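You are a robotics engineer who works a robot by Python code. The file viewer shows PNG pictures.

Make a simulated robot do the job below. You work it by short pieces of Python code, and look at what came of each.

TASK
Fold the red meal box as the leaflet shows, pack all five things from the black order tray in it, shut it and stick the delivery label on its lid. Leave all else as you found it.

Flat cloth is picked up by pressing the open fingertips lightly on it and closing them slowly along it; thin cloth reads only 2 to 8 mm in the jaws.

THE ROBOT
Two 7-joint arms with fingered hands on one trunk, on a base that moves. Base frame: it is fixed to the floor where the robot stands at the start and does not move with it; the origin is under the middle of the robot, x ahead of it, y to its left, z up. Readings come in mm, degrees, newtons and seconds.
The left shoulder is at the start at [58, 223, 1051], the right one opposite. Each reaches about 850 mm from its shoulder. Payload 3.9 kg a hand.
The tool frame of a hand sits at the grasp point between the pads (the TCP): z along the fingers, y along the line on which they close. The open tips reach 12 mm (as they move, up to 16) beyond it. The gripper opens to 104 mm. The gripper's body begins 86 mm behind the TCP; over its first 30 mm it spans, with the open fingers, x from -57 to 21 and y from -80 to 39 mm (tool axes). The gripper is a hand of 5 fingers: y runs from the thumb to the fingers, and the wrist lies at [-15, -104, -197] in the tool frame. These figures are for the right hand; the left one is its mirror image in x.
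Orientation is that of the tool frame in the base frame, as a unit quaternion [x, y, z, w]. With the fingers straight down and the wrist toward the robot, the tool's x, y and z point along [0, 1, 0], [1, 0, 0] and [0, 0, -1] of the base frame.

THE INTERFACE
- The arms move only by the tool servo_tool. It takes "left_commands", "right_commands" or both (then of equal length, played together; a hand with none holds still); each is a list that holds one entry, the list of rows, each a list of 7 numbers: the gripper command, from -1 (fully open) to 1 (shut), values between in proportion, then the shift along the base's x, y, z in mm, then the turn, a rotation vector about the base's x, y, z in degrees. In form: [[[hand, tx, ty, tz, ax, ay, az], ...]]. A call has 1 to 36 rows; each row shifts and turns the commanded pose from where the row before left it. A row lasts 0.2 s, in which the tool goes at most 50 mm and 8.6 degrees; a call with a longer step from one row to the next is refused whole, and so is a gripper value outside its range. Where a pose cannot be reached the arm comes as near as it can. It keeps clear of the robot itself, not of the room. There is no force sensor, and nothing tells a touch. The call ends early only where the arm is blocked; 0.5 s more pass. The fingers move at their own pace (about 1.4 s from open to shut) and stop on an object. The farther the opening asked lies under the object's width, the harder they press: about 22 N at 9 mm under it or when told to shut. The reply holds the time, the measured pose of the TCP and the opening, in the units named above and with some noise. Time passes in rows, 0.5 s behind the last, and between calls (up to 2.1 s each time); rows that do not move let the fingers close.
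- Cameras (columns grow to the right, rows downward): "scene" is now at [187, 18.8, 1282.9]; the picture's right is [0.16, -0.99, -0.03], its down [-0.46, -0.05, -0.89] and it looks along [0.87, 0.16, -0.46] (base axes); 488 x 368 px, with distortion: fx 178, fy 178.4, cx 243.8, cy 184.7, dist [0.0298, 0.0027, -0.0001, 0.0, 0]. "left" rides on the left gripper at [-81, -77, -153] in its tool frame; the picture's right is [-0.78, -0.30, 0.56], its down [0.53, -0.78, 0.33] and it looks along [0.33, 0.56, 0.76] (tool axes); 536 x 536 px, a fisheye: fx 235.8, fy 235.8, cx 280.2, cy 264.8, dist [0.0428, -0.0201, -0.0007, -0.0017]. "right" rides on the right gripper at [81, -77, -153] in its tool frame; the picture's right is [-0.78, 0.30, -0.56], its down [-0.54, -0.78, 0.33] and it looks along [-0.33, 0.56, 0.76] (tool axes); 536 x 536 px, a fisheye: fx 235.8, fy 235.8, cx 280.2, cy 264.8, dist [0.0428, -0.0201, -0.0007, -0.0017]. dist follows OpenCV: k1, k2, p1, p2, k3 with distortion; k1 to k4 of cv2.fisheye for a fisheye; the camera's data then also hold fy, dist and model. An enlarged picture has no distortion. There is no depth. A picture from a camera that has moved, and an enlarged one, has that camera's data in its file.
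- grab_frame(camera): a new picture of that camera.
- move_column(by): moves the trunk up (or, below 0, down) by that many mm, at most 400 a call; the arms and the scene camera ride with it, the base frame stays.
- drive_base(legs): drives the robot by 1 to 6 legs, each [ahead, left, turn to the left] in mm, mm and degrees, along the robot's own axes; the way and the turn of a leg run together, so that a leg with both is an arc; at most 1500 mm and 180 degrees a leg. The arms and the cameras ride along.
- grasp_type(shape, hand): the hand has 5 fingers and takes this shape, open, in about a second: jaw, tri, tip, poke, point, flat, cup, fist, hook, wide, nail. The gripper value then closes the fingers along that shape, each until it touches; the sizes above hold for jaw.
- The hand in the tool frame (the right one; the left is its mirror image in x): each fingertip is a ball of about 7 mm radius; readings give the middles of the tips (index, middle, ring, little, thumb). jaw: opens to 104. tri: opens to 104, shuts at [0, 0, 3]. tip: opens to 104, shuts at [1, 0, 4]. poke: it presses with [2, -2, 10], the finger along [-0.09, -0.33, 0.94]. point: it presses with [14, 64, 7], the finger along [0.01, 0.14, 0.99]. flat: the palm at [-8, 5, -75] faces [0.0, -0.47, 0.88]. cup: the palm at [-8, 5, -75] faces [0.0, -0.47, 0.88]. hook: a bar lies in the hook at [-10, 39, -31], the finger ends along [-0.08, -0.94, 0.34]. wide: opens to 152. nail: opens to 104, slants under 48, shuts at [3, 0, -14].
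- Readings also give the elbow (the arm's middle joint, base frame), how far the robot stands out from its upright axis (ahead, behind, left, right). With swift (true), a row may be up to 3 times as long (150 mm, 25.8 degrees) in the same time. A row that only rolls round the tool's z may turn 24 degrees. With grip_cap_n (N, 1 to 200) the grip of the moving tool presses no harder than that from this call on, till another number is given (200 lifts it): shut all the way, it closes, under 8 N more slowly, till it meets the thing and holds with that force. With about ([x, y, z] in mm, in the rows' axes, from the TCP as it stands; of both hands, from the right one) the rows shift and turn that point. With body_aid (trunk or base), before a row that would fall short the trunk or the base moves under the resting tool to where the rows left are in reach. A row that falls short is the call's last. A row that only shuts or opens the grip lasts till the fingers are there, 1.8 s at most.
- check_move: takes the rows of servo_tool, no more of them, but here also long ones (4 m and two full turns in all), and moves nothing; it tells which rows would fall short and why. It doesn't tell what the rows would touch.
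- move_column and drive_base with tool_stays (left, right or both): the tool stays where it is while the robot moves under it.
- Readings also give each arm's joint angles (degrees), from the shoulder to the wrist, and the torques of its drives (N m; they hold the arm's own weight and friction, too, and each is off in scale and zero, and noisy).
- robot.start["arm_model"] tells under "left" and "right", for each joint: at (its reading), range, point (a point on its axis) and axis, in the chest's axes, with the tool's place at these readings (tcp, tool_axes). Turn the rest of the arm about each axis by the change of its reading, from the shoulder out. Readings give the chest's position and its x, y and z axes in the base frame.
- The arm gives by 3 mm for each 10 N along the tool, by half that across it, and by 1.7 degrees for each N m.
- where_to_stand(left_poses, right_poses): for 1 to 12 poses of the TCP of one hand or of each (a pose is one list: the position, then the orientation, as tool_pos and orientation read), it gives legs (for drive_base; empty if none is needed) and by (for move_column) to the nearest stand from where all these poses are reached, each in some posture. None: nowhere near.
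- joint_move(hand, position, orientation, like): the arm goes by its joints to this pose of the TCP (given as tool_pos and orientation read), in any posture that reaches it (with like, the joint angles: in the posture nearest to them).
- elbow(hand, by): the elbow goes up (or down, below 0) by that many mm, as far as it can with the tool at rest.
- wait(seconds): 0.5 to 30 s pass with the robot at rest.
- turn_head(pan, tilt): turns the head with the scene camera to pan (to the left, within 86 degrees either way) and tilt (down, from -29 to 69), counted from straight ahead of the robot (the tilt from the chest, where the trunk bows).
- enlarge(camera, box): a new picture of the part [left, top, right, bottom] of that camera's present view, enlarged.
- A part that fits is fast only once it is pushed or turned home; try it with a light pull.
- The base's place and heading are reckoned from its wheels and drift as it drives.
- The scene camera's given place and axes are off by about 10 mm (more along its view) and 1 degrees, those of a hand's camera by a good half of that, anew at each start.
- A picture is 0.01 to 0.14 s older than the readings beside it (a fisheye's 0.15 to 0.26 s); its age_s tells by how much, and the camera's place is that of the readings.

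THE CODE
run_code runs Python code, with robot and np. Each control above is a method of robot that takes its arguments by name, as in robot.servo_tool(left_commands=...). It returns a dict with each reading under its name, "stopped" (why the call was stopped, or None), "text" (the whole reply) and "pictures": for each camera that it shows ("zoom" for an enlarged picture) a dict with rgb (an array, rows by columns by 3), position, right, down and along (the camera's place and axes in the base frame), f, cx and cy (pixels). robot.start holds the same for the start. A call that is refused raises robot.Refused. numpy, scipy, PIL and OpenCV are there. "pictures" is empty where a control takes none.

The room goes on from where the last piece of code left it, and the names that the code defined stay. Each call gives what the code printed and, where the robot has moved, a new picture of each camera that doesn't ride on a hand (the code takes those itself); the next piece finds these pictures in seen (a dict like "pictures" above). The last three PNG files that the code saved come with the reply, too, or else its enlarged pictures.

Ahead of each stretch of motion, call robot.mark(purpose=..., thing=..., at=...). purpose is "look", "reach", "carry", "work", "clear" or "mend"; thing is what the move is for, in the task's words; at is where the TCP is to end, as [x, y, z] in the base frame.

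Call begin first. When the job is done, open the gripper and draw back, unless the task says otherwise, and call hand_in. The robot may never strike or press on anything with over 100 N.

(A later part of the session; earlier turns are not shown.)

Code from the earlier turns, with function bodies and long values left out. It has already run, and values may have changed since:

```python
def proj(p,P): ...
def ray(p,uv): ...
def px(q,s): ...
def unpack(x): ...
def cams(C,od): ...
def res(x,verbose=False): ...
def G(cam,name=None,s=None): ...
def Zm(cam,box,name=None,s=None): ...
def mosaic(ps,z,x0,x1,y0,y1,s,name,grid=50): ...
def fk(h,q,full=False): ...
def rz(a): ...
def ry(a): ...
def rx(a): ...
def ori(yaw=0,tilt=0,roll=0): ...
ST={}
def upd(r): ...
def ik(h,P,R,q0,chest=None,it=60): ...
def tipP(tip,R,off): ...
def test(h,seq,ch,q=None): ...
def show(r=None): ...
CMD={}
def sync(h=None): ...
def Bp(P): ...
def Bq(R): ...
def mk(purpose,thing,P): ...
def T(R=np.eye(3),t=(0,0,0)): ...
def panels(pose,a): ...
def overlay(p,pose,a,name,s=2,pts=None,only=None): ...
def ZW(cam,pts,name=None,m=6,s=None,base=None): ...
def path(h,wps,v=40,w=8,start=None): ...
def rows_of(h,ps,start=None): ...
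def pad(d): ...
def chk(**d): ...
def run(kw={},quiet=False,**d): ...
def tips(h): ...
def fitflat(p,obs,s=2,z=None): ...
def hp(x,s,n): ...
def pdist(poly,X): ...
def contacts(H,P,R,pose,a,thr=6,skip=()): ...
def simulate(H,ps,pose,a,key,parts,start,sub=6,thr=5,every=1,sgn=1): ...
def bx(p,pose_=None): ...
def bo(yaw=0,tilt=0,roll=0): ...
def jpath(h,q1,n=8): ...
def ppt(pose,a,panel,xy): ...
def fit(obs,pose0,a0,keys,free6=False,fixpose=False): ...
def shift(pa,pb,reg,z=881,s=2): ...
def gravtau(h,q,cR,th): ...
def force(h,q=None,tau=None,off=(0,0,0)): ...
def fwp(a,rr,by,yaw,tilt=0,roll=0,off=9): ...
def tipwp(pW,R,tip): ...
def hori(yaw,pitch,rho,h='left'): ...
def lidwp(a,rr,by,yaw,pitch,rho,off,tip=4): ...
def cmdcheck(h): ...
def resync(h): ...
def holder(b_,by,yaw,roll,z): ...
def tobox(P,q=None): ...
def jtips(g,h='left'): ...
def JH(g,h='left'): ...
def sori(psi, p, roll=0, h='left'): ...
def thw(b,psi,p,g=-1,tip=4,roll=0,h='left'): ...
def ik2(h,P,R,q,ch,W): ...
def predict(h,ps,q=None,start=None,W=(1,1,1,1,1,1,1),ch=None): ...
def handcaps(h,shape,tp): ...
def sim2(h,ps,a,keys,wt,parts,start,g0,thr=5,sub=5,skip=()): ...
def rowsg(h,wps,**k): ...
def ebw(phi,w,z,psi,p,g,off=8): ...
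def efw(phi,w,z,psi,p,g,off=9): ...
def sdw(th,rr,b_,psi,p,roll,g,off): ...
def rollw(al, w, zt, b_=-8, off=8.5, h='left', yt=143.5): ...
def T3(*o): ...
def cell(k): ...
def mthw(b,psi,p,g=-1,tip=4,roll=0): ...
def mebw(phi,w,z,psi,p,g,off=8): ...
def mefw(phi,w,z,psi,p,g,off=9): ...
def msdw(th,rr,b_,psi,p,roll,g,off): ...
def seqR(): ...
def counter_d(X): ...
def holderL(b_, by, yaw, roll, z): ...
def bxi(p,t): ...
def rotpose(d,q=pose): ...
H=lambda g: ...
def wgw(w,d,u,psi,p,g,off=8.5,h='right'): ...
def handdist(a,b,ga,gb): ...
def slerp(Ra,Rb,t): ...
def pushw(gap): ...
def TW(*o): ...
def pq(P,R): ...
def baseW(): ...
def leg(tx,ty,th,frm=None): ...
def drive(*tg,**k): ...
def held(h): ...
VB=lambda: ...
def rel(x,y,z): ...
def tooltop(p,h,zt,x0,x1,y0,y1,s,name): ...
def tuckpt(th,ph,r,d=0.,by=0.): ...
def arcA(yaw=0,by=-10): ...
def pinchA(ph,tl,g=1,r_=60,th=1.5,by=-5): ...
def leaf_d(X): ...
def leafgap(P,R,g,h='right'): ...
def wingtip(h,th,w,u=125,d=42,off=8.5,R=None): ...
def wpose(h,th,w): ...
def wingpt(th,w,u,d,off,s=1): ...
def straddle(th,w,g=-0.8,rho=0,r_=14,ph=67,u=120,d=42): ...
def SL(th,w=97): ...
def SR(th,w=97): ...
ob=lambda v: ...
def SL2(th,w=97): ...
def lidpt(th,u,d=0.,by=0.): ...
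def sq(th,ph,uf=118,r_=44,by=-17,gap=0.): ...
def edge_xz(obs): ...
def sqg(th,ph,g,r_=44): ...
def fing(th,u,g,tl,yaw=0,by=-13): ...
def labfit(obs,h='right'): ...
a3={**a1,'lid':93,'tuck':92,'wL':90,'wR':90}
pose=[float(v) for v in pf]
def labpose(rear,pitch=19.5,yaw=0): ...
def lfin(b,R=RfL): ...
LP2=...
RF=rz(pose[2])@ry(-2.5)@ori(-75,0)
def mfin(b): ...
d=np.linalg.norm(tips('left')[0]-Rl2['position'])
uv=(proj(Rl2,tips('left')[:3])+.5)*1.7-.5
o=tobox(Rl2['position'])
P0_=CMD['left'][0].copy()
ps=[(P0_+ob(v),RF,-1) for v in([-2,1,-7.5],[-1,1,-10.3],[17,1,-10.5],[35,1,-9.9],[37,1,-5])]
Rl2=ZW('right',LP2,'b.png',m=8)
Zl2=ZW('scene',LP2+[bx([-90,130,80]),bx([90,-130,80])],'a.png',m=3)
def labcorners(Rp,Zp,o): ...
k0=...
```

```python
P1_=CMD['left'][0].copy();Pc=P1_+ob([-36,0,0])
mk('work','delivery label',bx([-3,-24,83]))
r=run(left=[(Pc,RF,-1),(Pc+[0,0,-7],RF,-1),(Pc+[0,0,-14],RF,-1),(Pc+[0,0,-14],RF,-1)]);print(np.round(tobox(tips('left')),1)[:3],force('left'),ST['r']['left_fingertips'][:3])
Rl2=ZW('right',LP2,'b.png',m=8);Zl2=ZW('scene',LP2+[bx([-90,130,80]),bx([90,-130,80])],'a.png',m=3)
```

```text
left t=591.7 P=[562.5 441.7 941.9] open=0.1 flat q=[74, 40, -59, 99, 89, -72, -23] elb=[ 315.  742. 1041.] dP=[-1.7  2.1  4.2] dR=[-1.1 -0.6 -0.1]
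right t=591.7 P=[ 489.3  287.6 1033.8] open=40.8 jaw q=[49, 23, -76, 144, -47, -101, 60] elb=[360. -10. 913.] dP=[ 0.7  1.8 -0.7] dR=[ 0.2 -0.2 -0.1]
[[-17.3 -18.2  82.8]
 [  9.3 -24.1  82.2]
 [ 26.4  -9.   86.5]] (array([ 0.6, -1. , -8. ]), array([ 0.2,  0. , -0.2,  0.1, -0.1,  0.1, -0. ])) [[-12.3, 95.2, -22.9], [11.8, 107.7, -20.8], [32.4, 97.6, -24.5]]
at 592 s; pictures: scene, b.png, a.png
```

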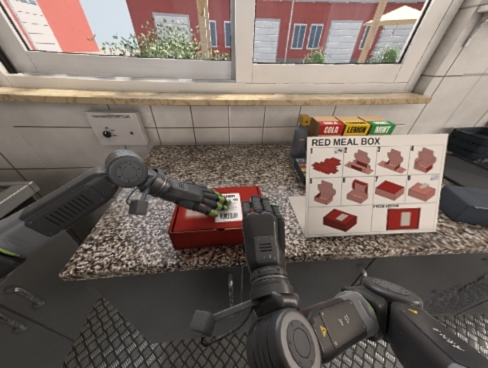

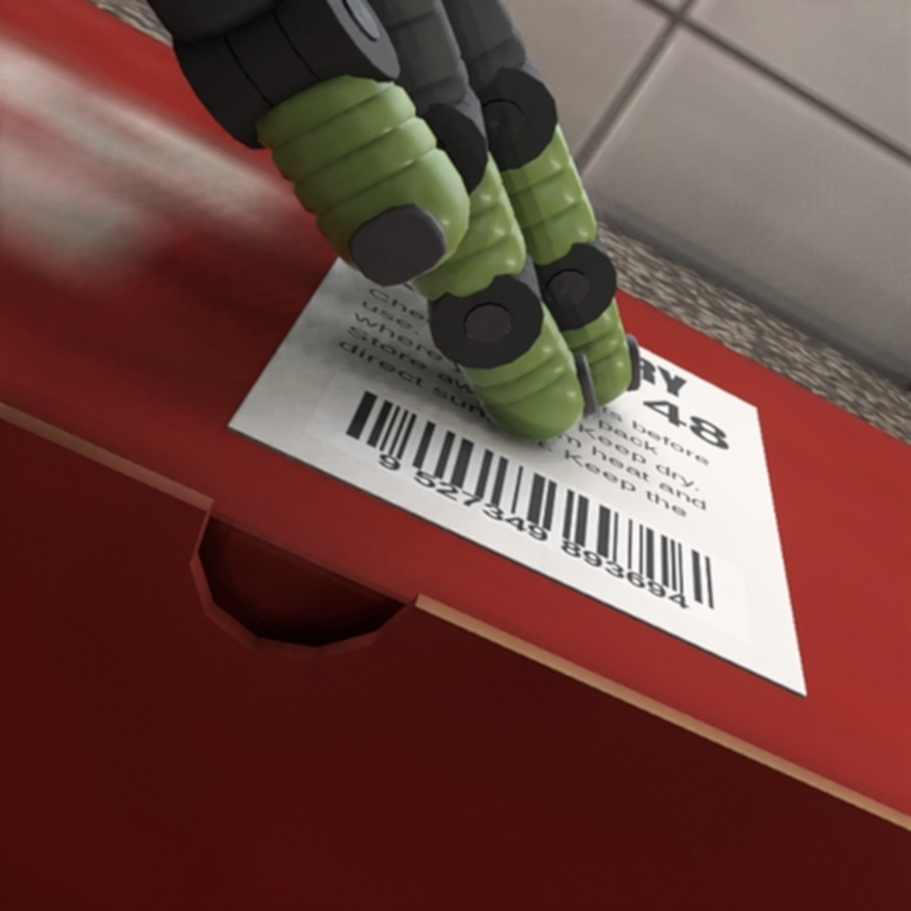

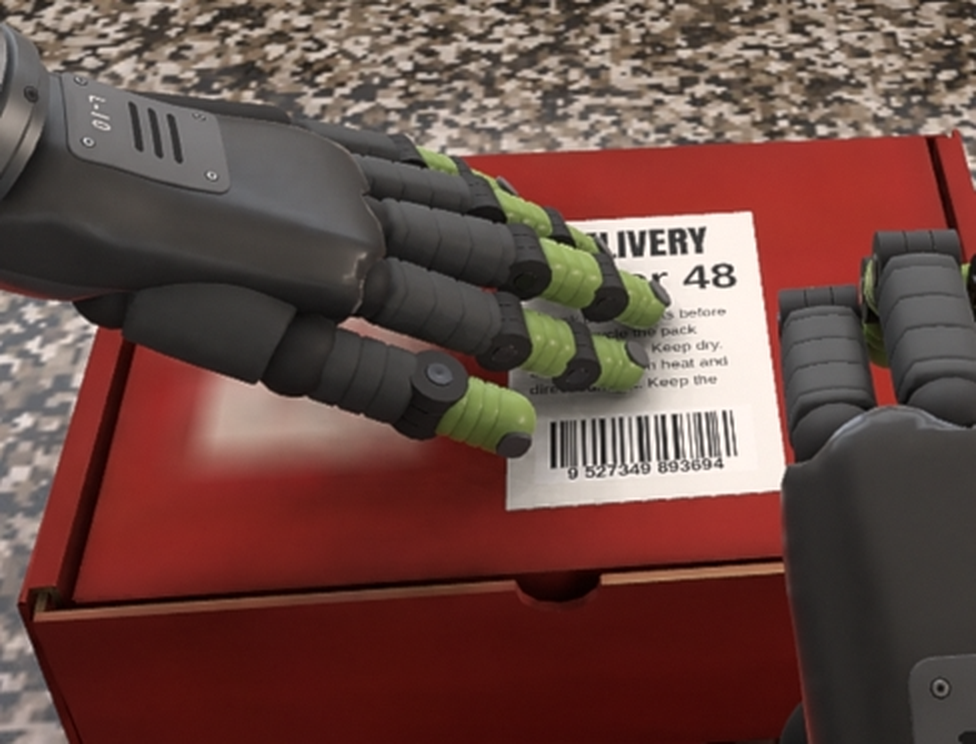

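```python
r=run(left=[(Pc+[0,0,-20],RF,-1)]*3,quiet=True);print(force('left'))
r=run(left=[(Pc+[0,0,-8],RF,-1),(Pc+[0,0,-8],RF,-1),(Pc+ob([10,0,-7.7]),RF,-1)]);print(np.round(tobox(tips('left')),1)[:3],force('left'))
Rl2=ZW('right',LP2,'b.png',m=8);Zl2=ZW('scene',LP2+[bx([-90,130,80]),bx([90,-130,80])],'a.png',m=3)
```

```text
(array([  2.4,  -2.5, -13.6]), array([ 0.8, -0.2, -0.8, -0.1, -0.1, -0.3,  0.1]))
left t=594.0 P=[571.9 440.2 947.1] open=0.1 flat q=[76, 39, -60, 96, 90, -72, -24] elb=[ 323.  735. 1052.] dP=[-2.2 -0.6  3.1] dR=[-0.7 -0.4 -0.4]
right t=594.0 P=[ 489.2  287.1 1034.2] open=40.8 jaw q=[49, 22, -76, 144, -47, -102, 60] elb=[364.  -9. 911.] dP=[ 0.6  1.3 -0.3] dR=[ 0.2 -0.1 -0.1]
[[ -7.5 -22.2  88.5]
 [ 12.8 -24.   83. ]
 [ 34.5 -10.6  87.2]] (array([ 3.2,  1.3, -6. ]), array([ 0.9, -0.1, -1. , -0.2,  0.1, -0.2,  0.2]))
at 594 s; pictures: scene, b.png, a.png
```

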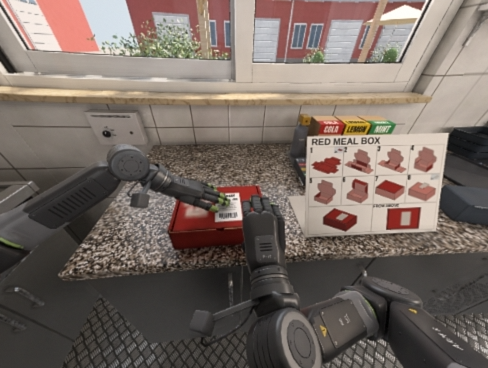

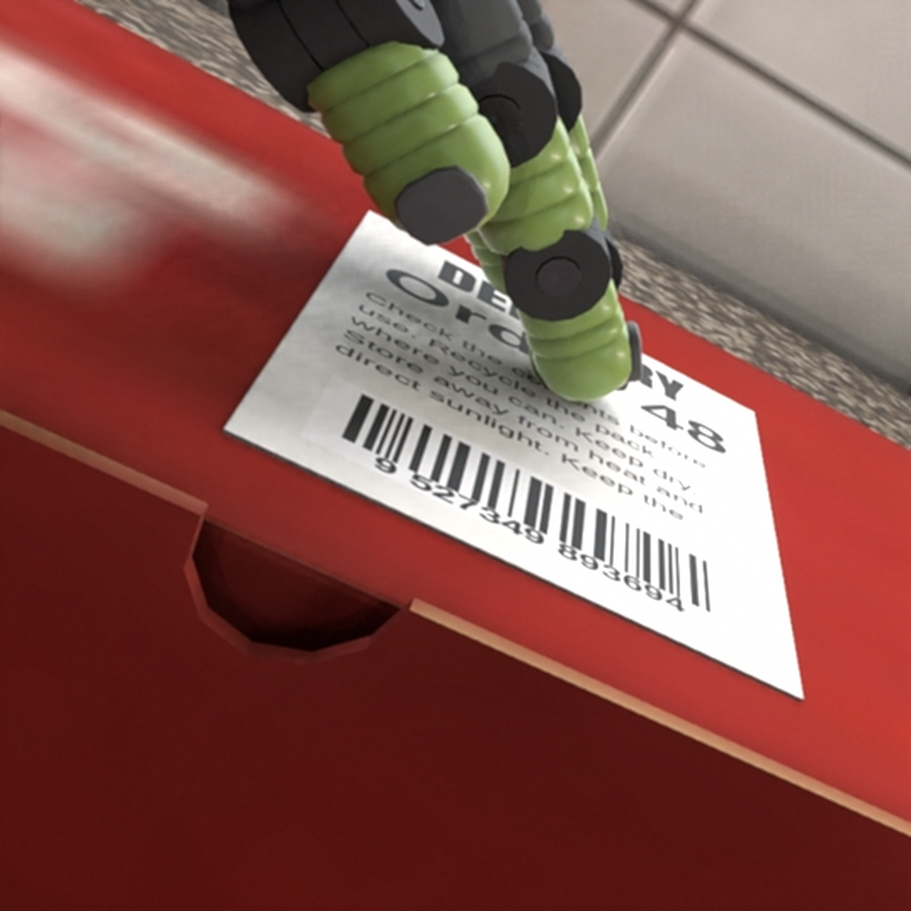

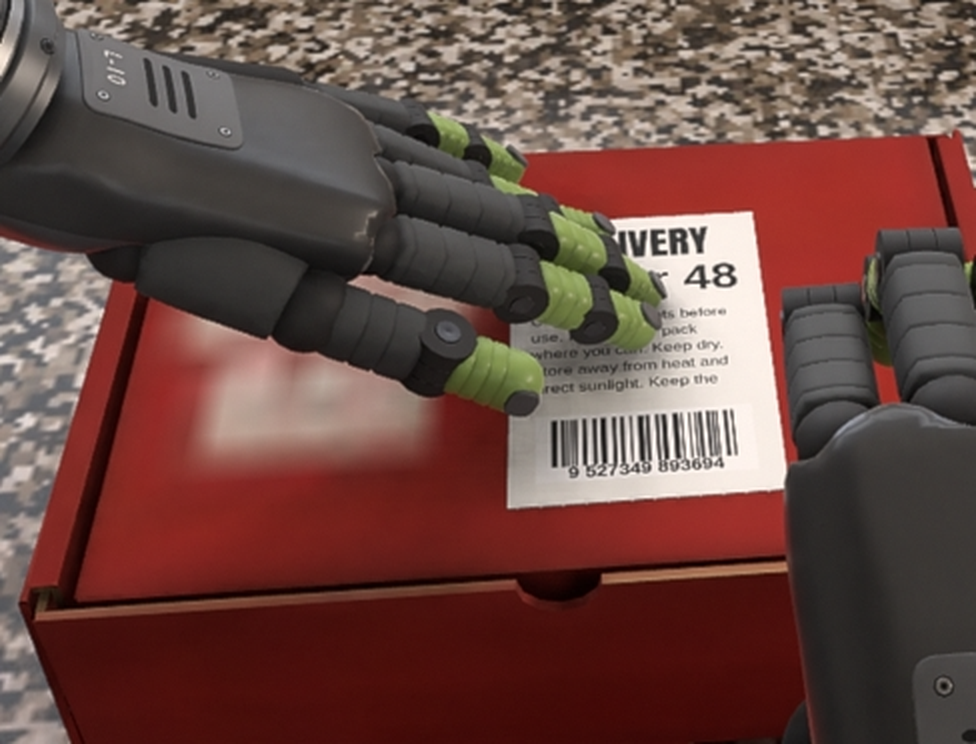

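```python
r=run(left=[(Pc+ob([20,0,-6.6]),RF,-1),(Pc+ob([30,0,-6.2]),RF,-1)]);print(np.round(tobox(tips('left')),1)[:3],force('left'))
Rl2=ZW('right',LP2,'b.png',m=8);Zl2=ZW('scene',LP2+[bx([-90,130,80]),bx([90,-130,80])],'a.png',m=3)
```

```text
left t=594.9 P=[592.2 443.6 947.4] open=0.1 flat q=[77, 36, -60, 90, 90, -73, -27] elb=[ 332.  728. 1054.] dP=[-1.8  0.5  1.9] dR=[-0.5 -0.1 -0.2]
right t=594.9 P=[ 489.7  287.2 1034. ] open=40.8 jaw q=[49, 22, -76, 144, -47, -102, 60] elb=[364.  -9. 911.] dP=[ 1.1  1.4 -0.5] dR=[ 0.2 -0.1 -0.1]
[[ 13.6 -21.2  88.3]
 [ 38.2 -23.4  83.7]
 [ 55.6  -9.4  86.8]] (array([ 1.8,  0.8, -4.4]), array([ 1. , -0.1, -1.2, -0.1,  0.1, -0. ,  0.2]))
at 595 s; pictures: scene, b.png, a.png
```

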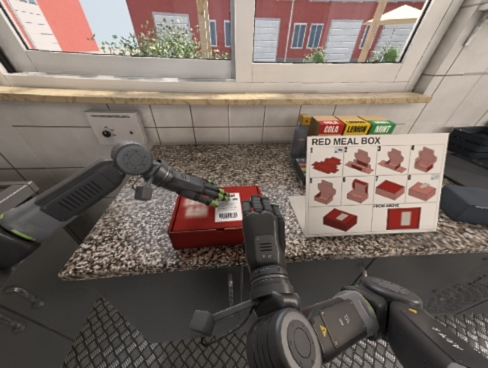

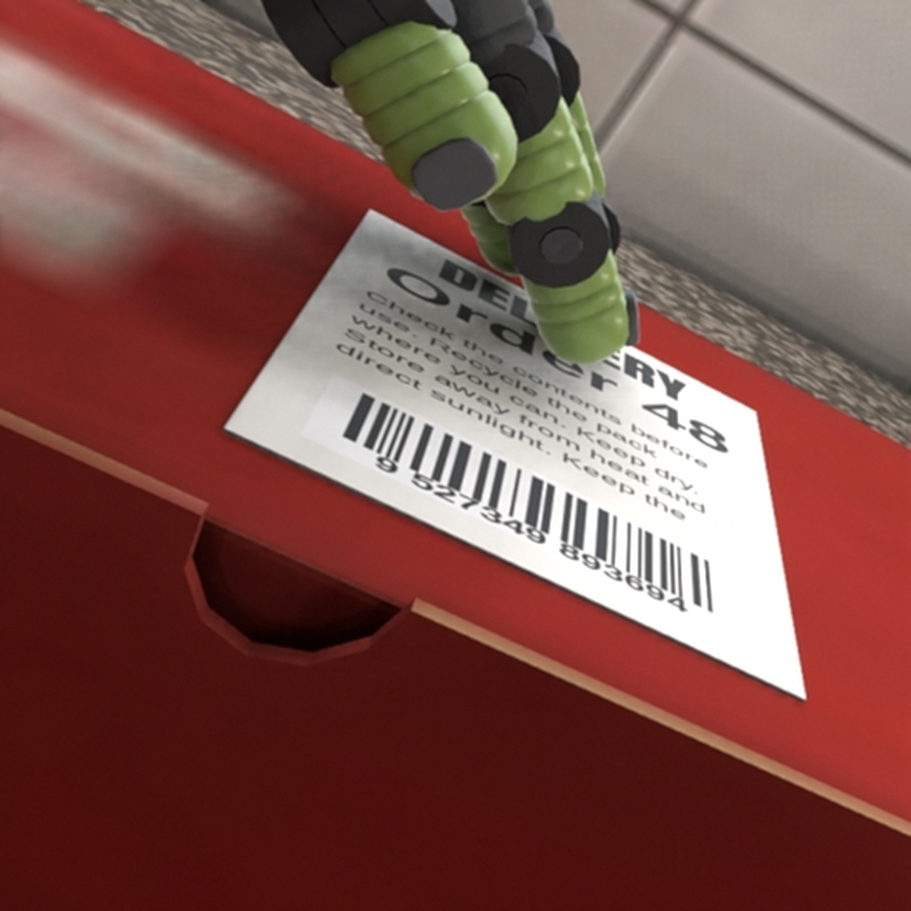

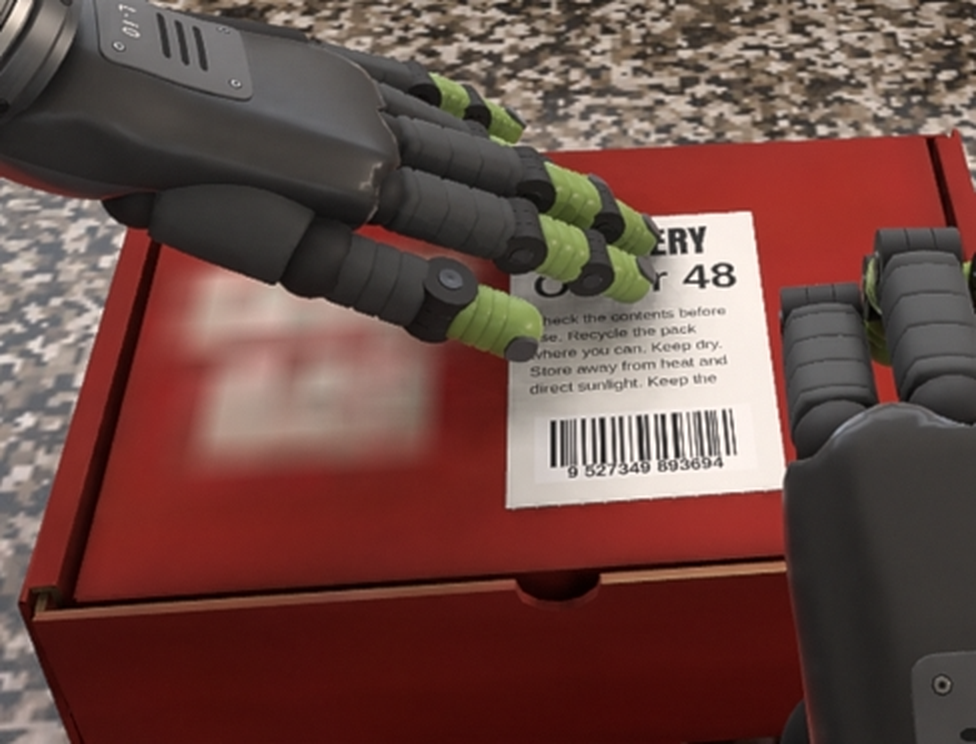

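```python
hd=baseW()[2];Lend=(rel(400,270,1050),ori(hd-45,0),-1)
pl=rowsg('left',[(CMD['left'][0]+[0,0,25],RF,-1,1),Lend],v=42)
Rend=(CMD['right'][0]+ob([12,0,45]),bo(0,50),-1);pr=rowsg('right',[Rend+(4,)])
if chk(left=pl,right=pr):
    mk('clear','red meal box',Lend[0])
    r=run(left=pl,right=pr,quiet=True)
    r=robot.drive_base(legs=[[-90,0,0]]);upd(r)
    for h in('left','right'): resync(h)
    show();print(baseW())
    BV=[bx([-92,140,0]),bx([-92,-140,0]),bx([90,140,90]),bx([90,-140,90])]
    S=G('scene','s.png');L3=ZW('left',BV,'b.png',m=10);R3=ZW('right',BV,'c.png',m=10)
```

```text
right hand would fall short: row 1, 2, 3 (row 1: joint 4 at its end (1 is at the shoulder); short by 12.0 mm and 3.0 degrees; the last pose is in reach with the trunk moved by 50.0 mm; with body_aid the robot looks for a place from which the rows are in reach)
left fingertips at the last pose, as now bent (base frame): [[392.0, 631.0, 1074.0], [411.0, 648.0, 1068.0], [411.0, 671.0, 1070.0], [404.0, 700.0, 1086.0], [344.0, 623.0, 1097.0]]
right fingertips at the last pose, as now bent (base frame): [[446.0, 399.0, 1098.0], [452.0, 383.0, 1098.0], [454.0, 367.0, 1101.0], [452.0, 349.0, 1111.0], [413.0, 381.0, 1055.0]]
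at 595 s; pictures: scene
```

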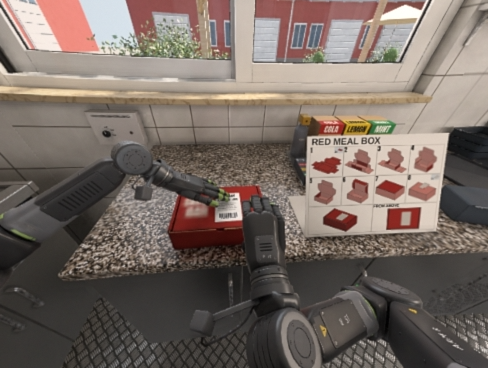

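```python
pr=[(CMD['right'][0],CMD['right'][1],-1)]
print(contacts(H(-1),pr[0][0],pr[0][1],pose,a3,45))
mk('clear','red meal box',Lend[0])
r=run(left=pl,right=pr,quiet=True)
r=robot.drive_base(legs=[[-90,0,0]]);upd(r)
for h in('left','right'): resync(h)
show();print(baseW())
BV=[bx([-92,140,0]),bx([-92,-140,0]),bx([90,140,90]),bx([90,-140,90])]
S=G('scene','s.png');L3=ZW('left',BV,'b.png',m=10);R3=ZW('right',BV,'c.png',m=10)
```

```text
[]
left t=599.4 P=[ 359.6  595.8 1050.6] open=0.1 flat q=[80, 74, -48, 119, 100, -80, 0] elb=[  70.  830. 1111.] dP=[-1.   0.5  0.6] dR=[0. 0. 0.]
right t=599.4 P=[ 398.7  277.2 1035. ] open=96.1 jaw q=[49, 22, -76, 144, -46, -102, 59] elb=[276. -17. 906.] dP=[-0.5 -1.3  1.3] dR=[0. 0. 0.]
[-12.9 284.2   5.7]
at 602 s; pictures: scene, s.png, b.png, c.png
```

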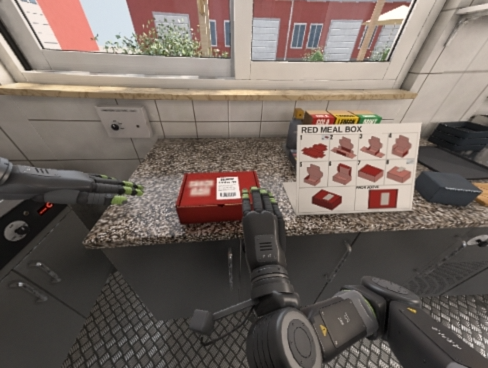

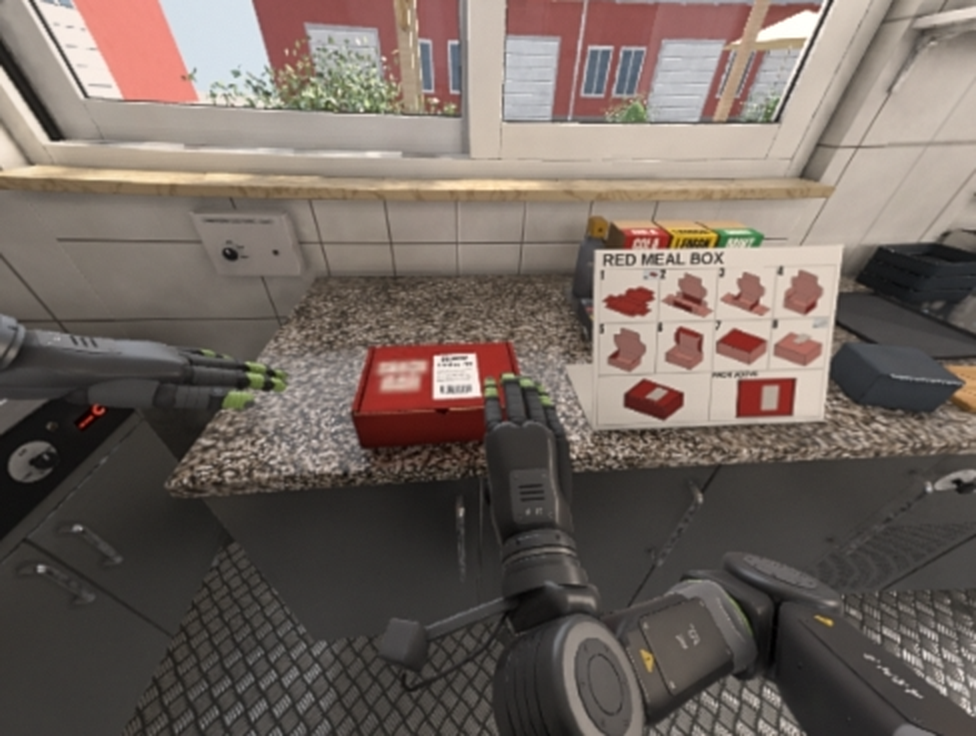

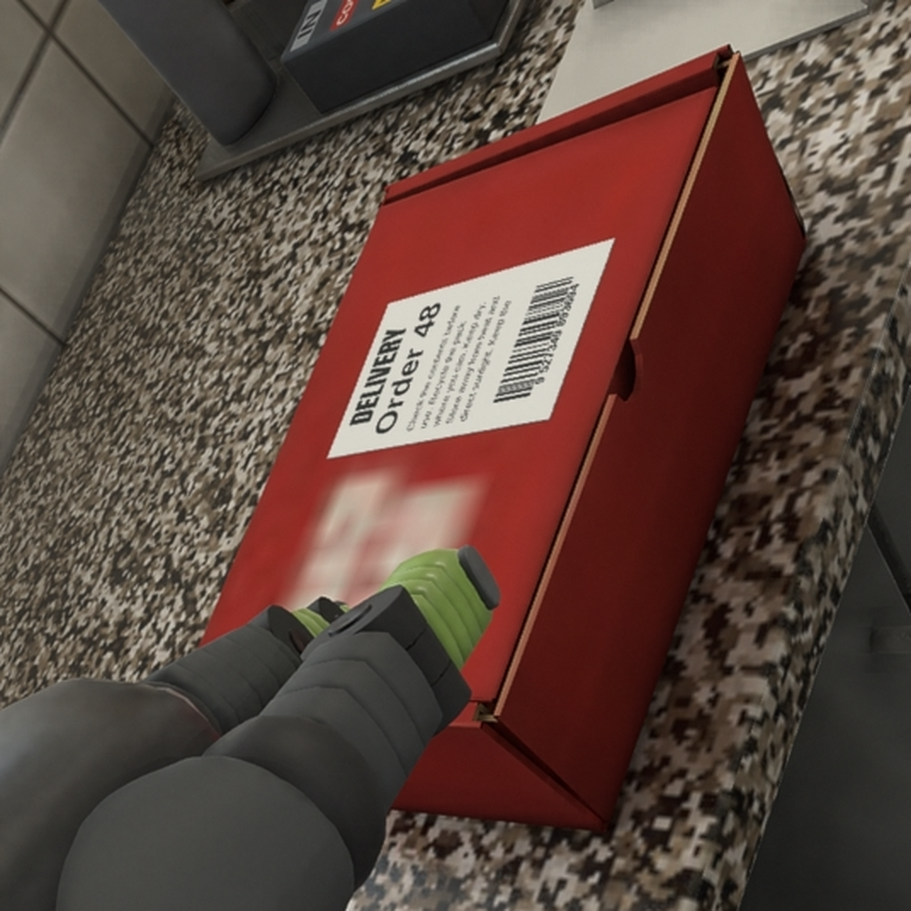

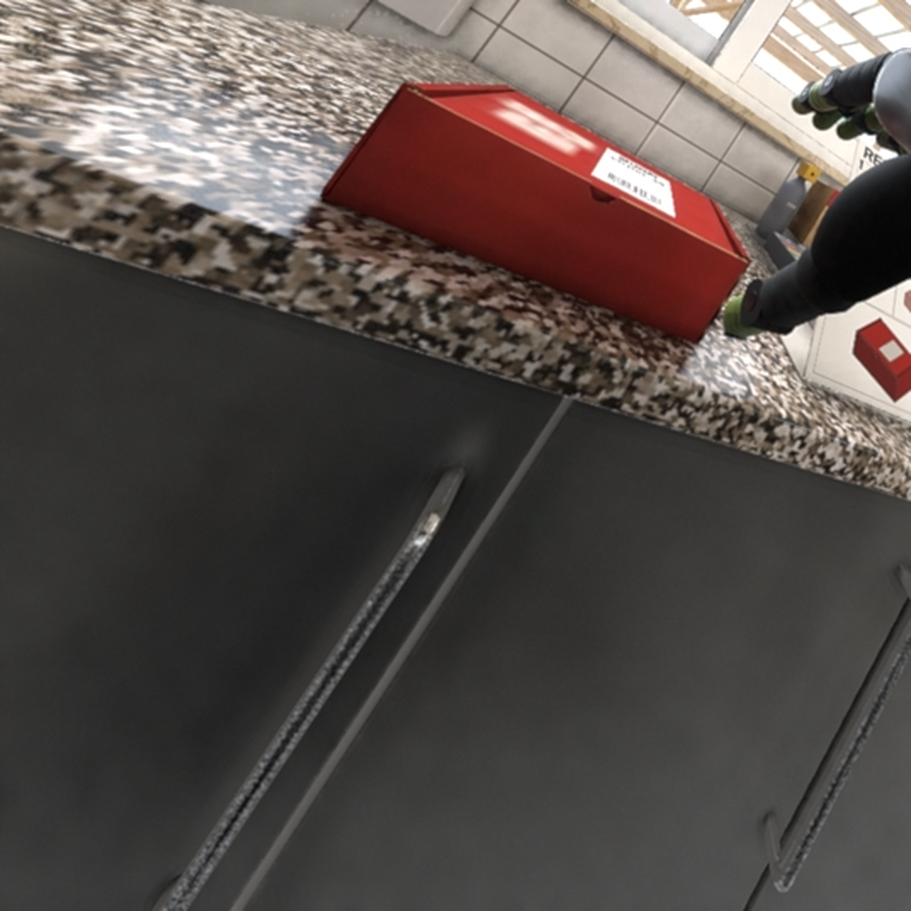

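Request:
hand_in()

```text
Handed in.
```

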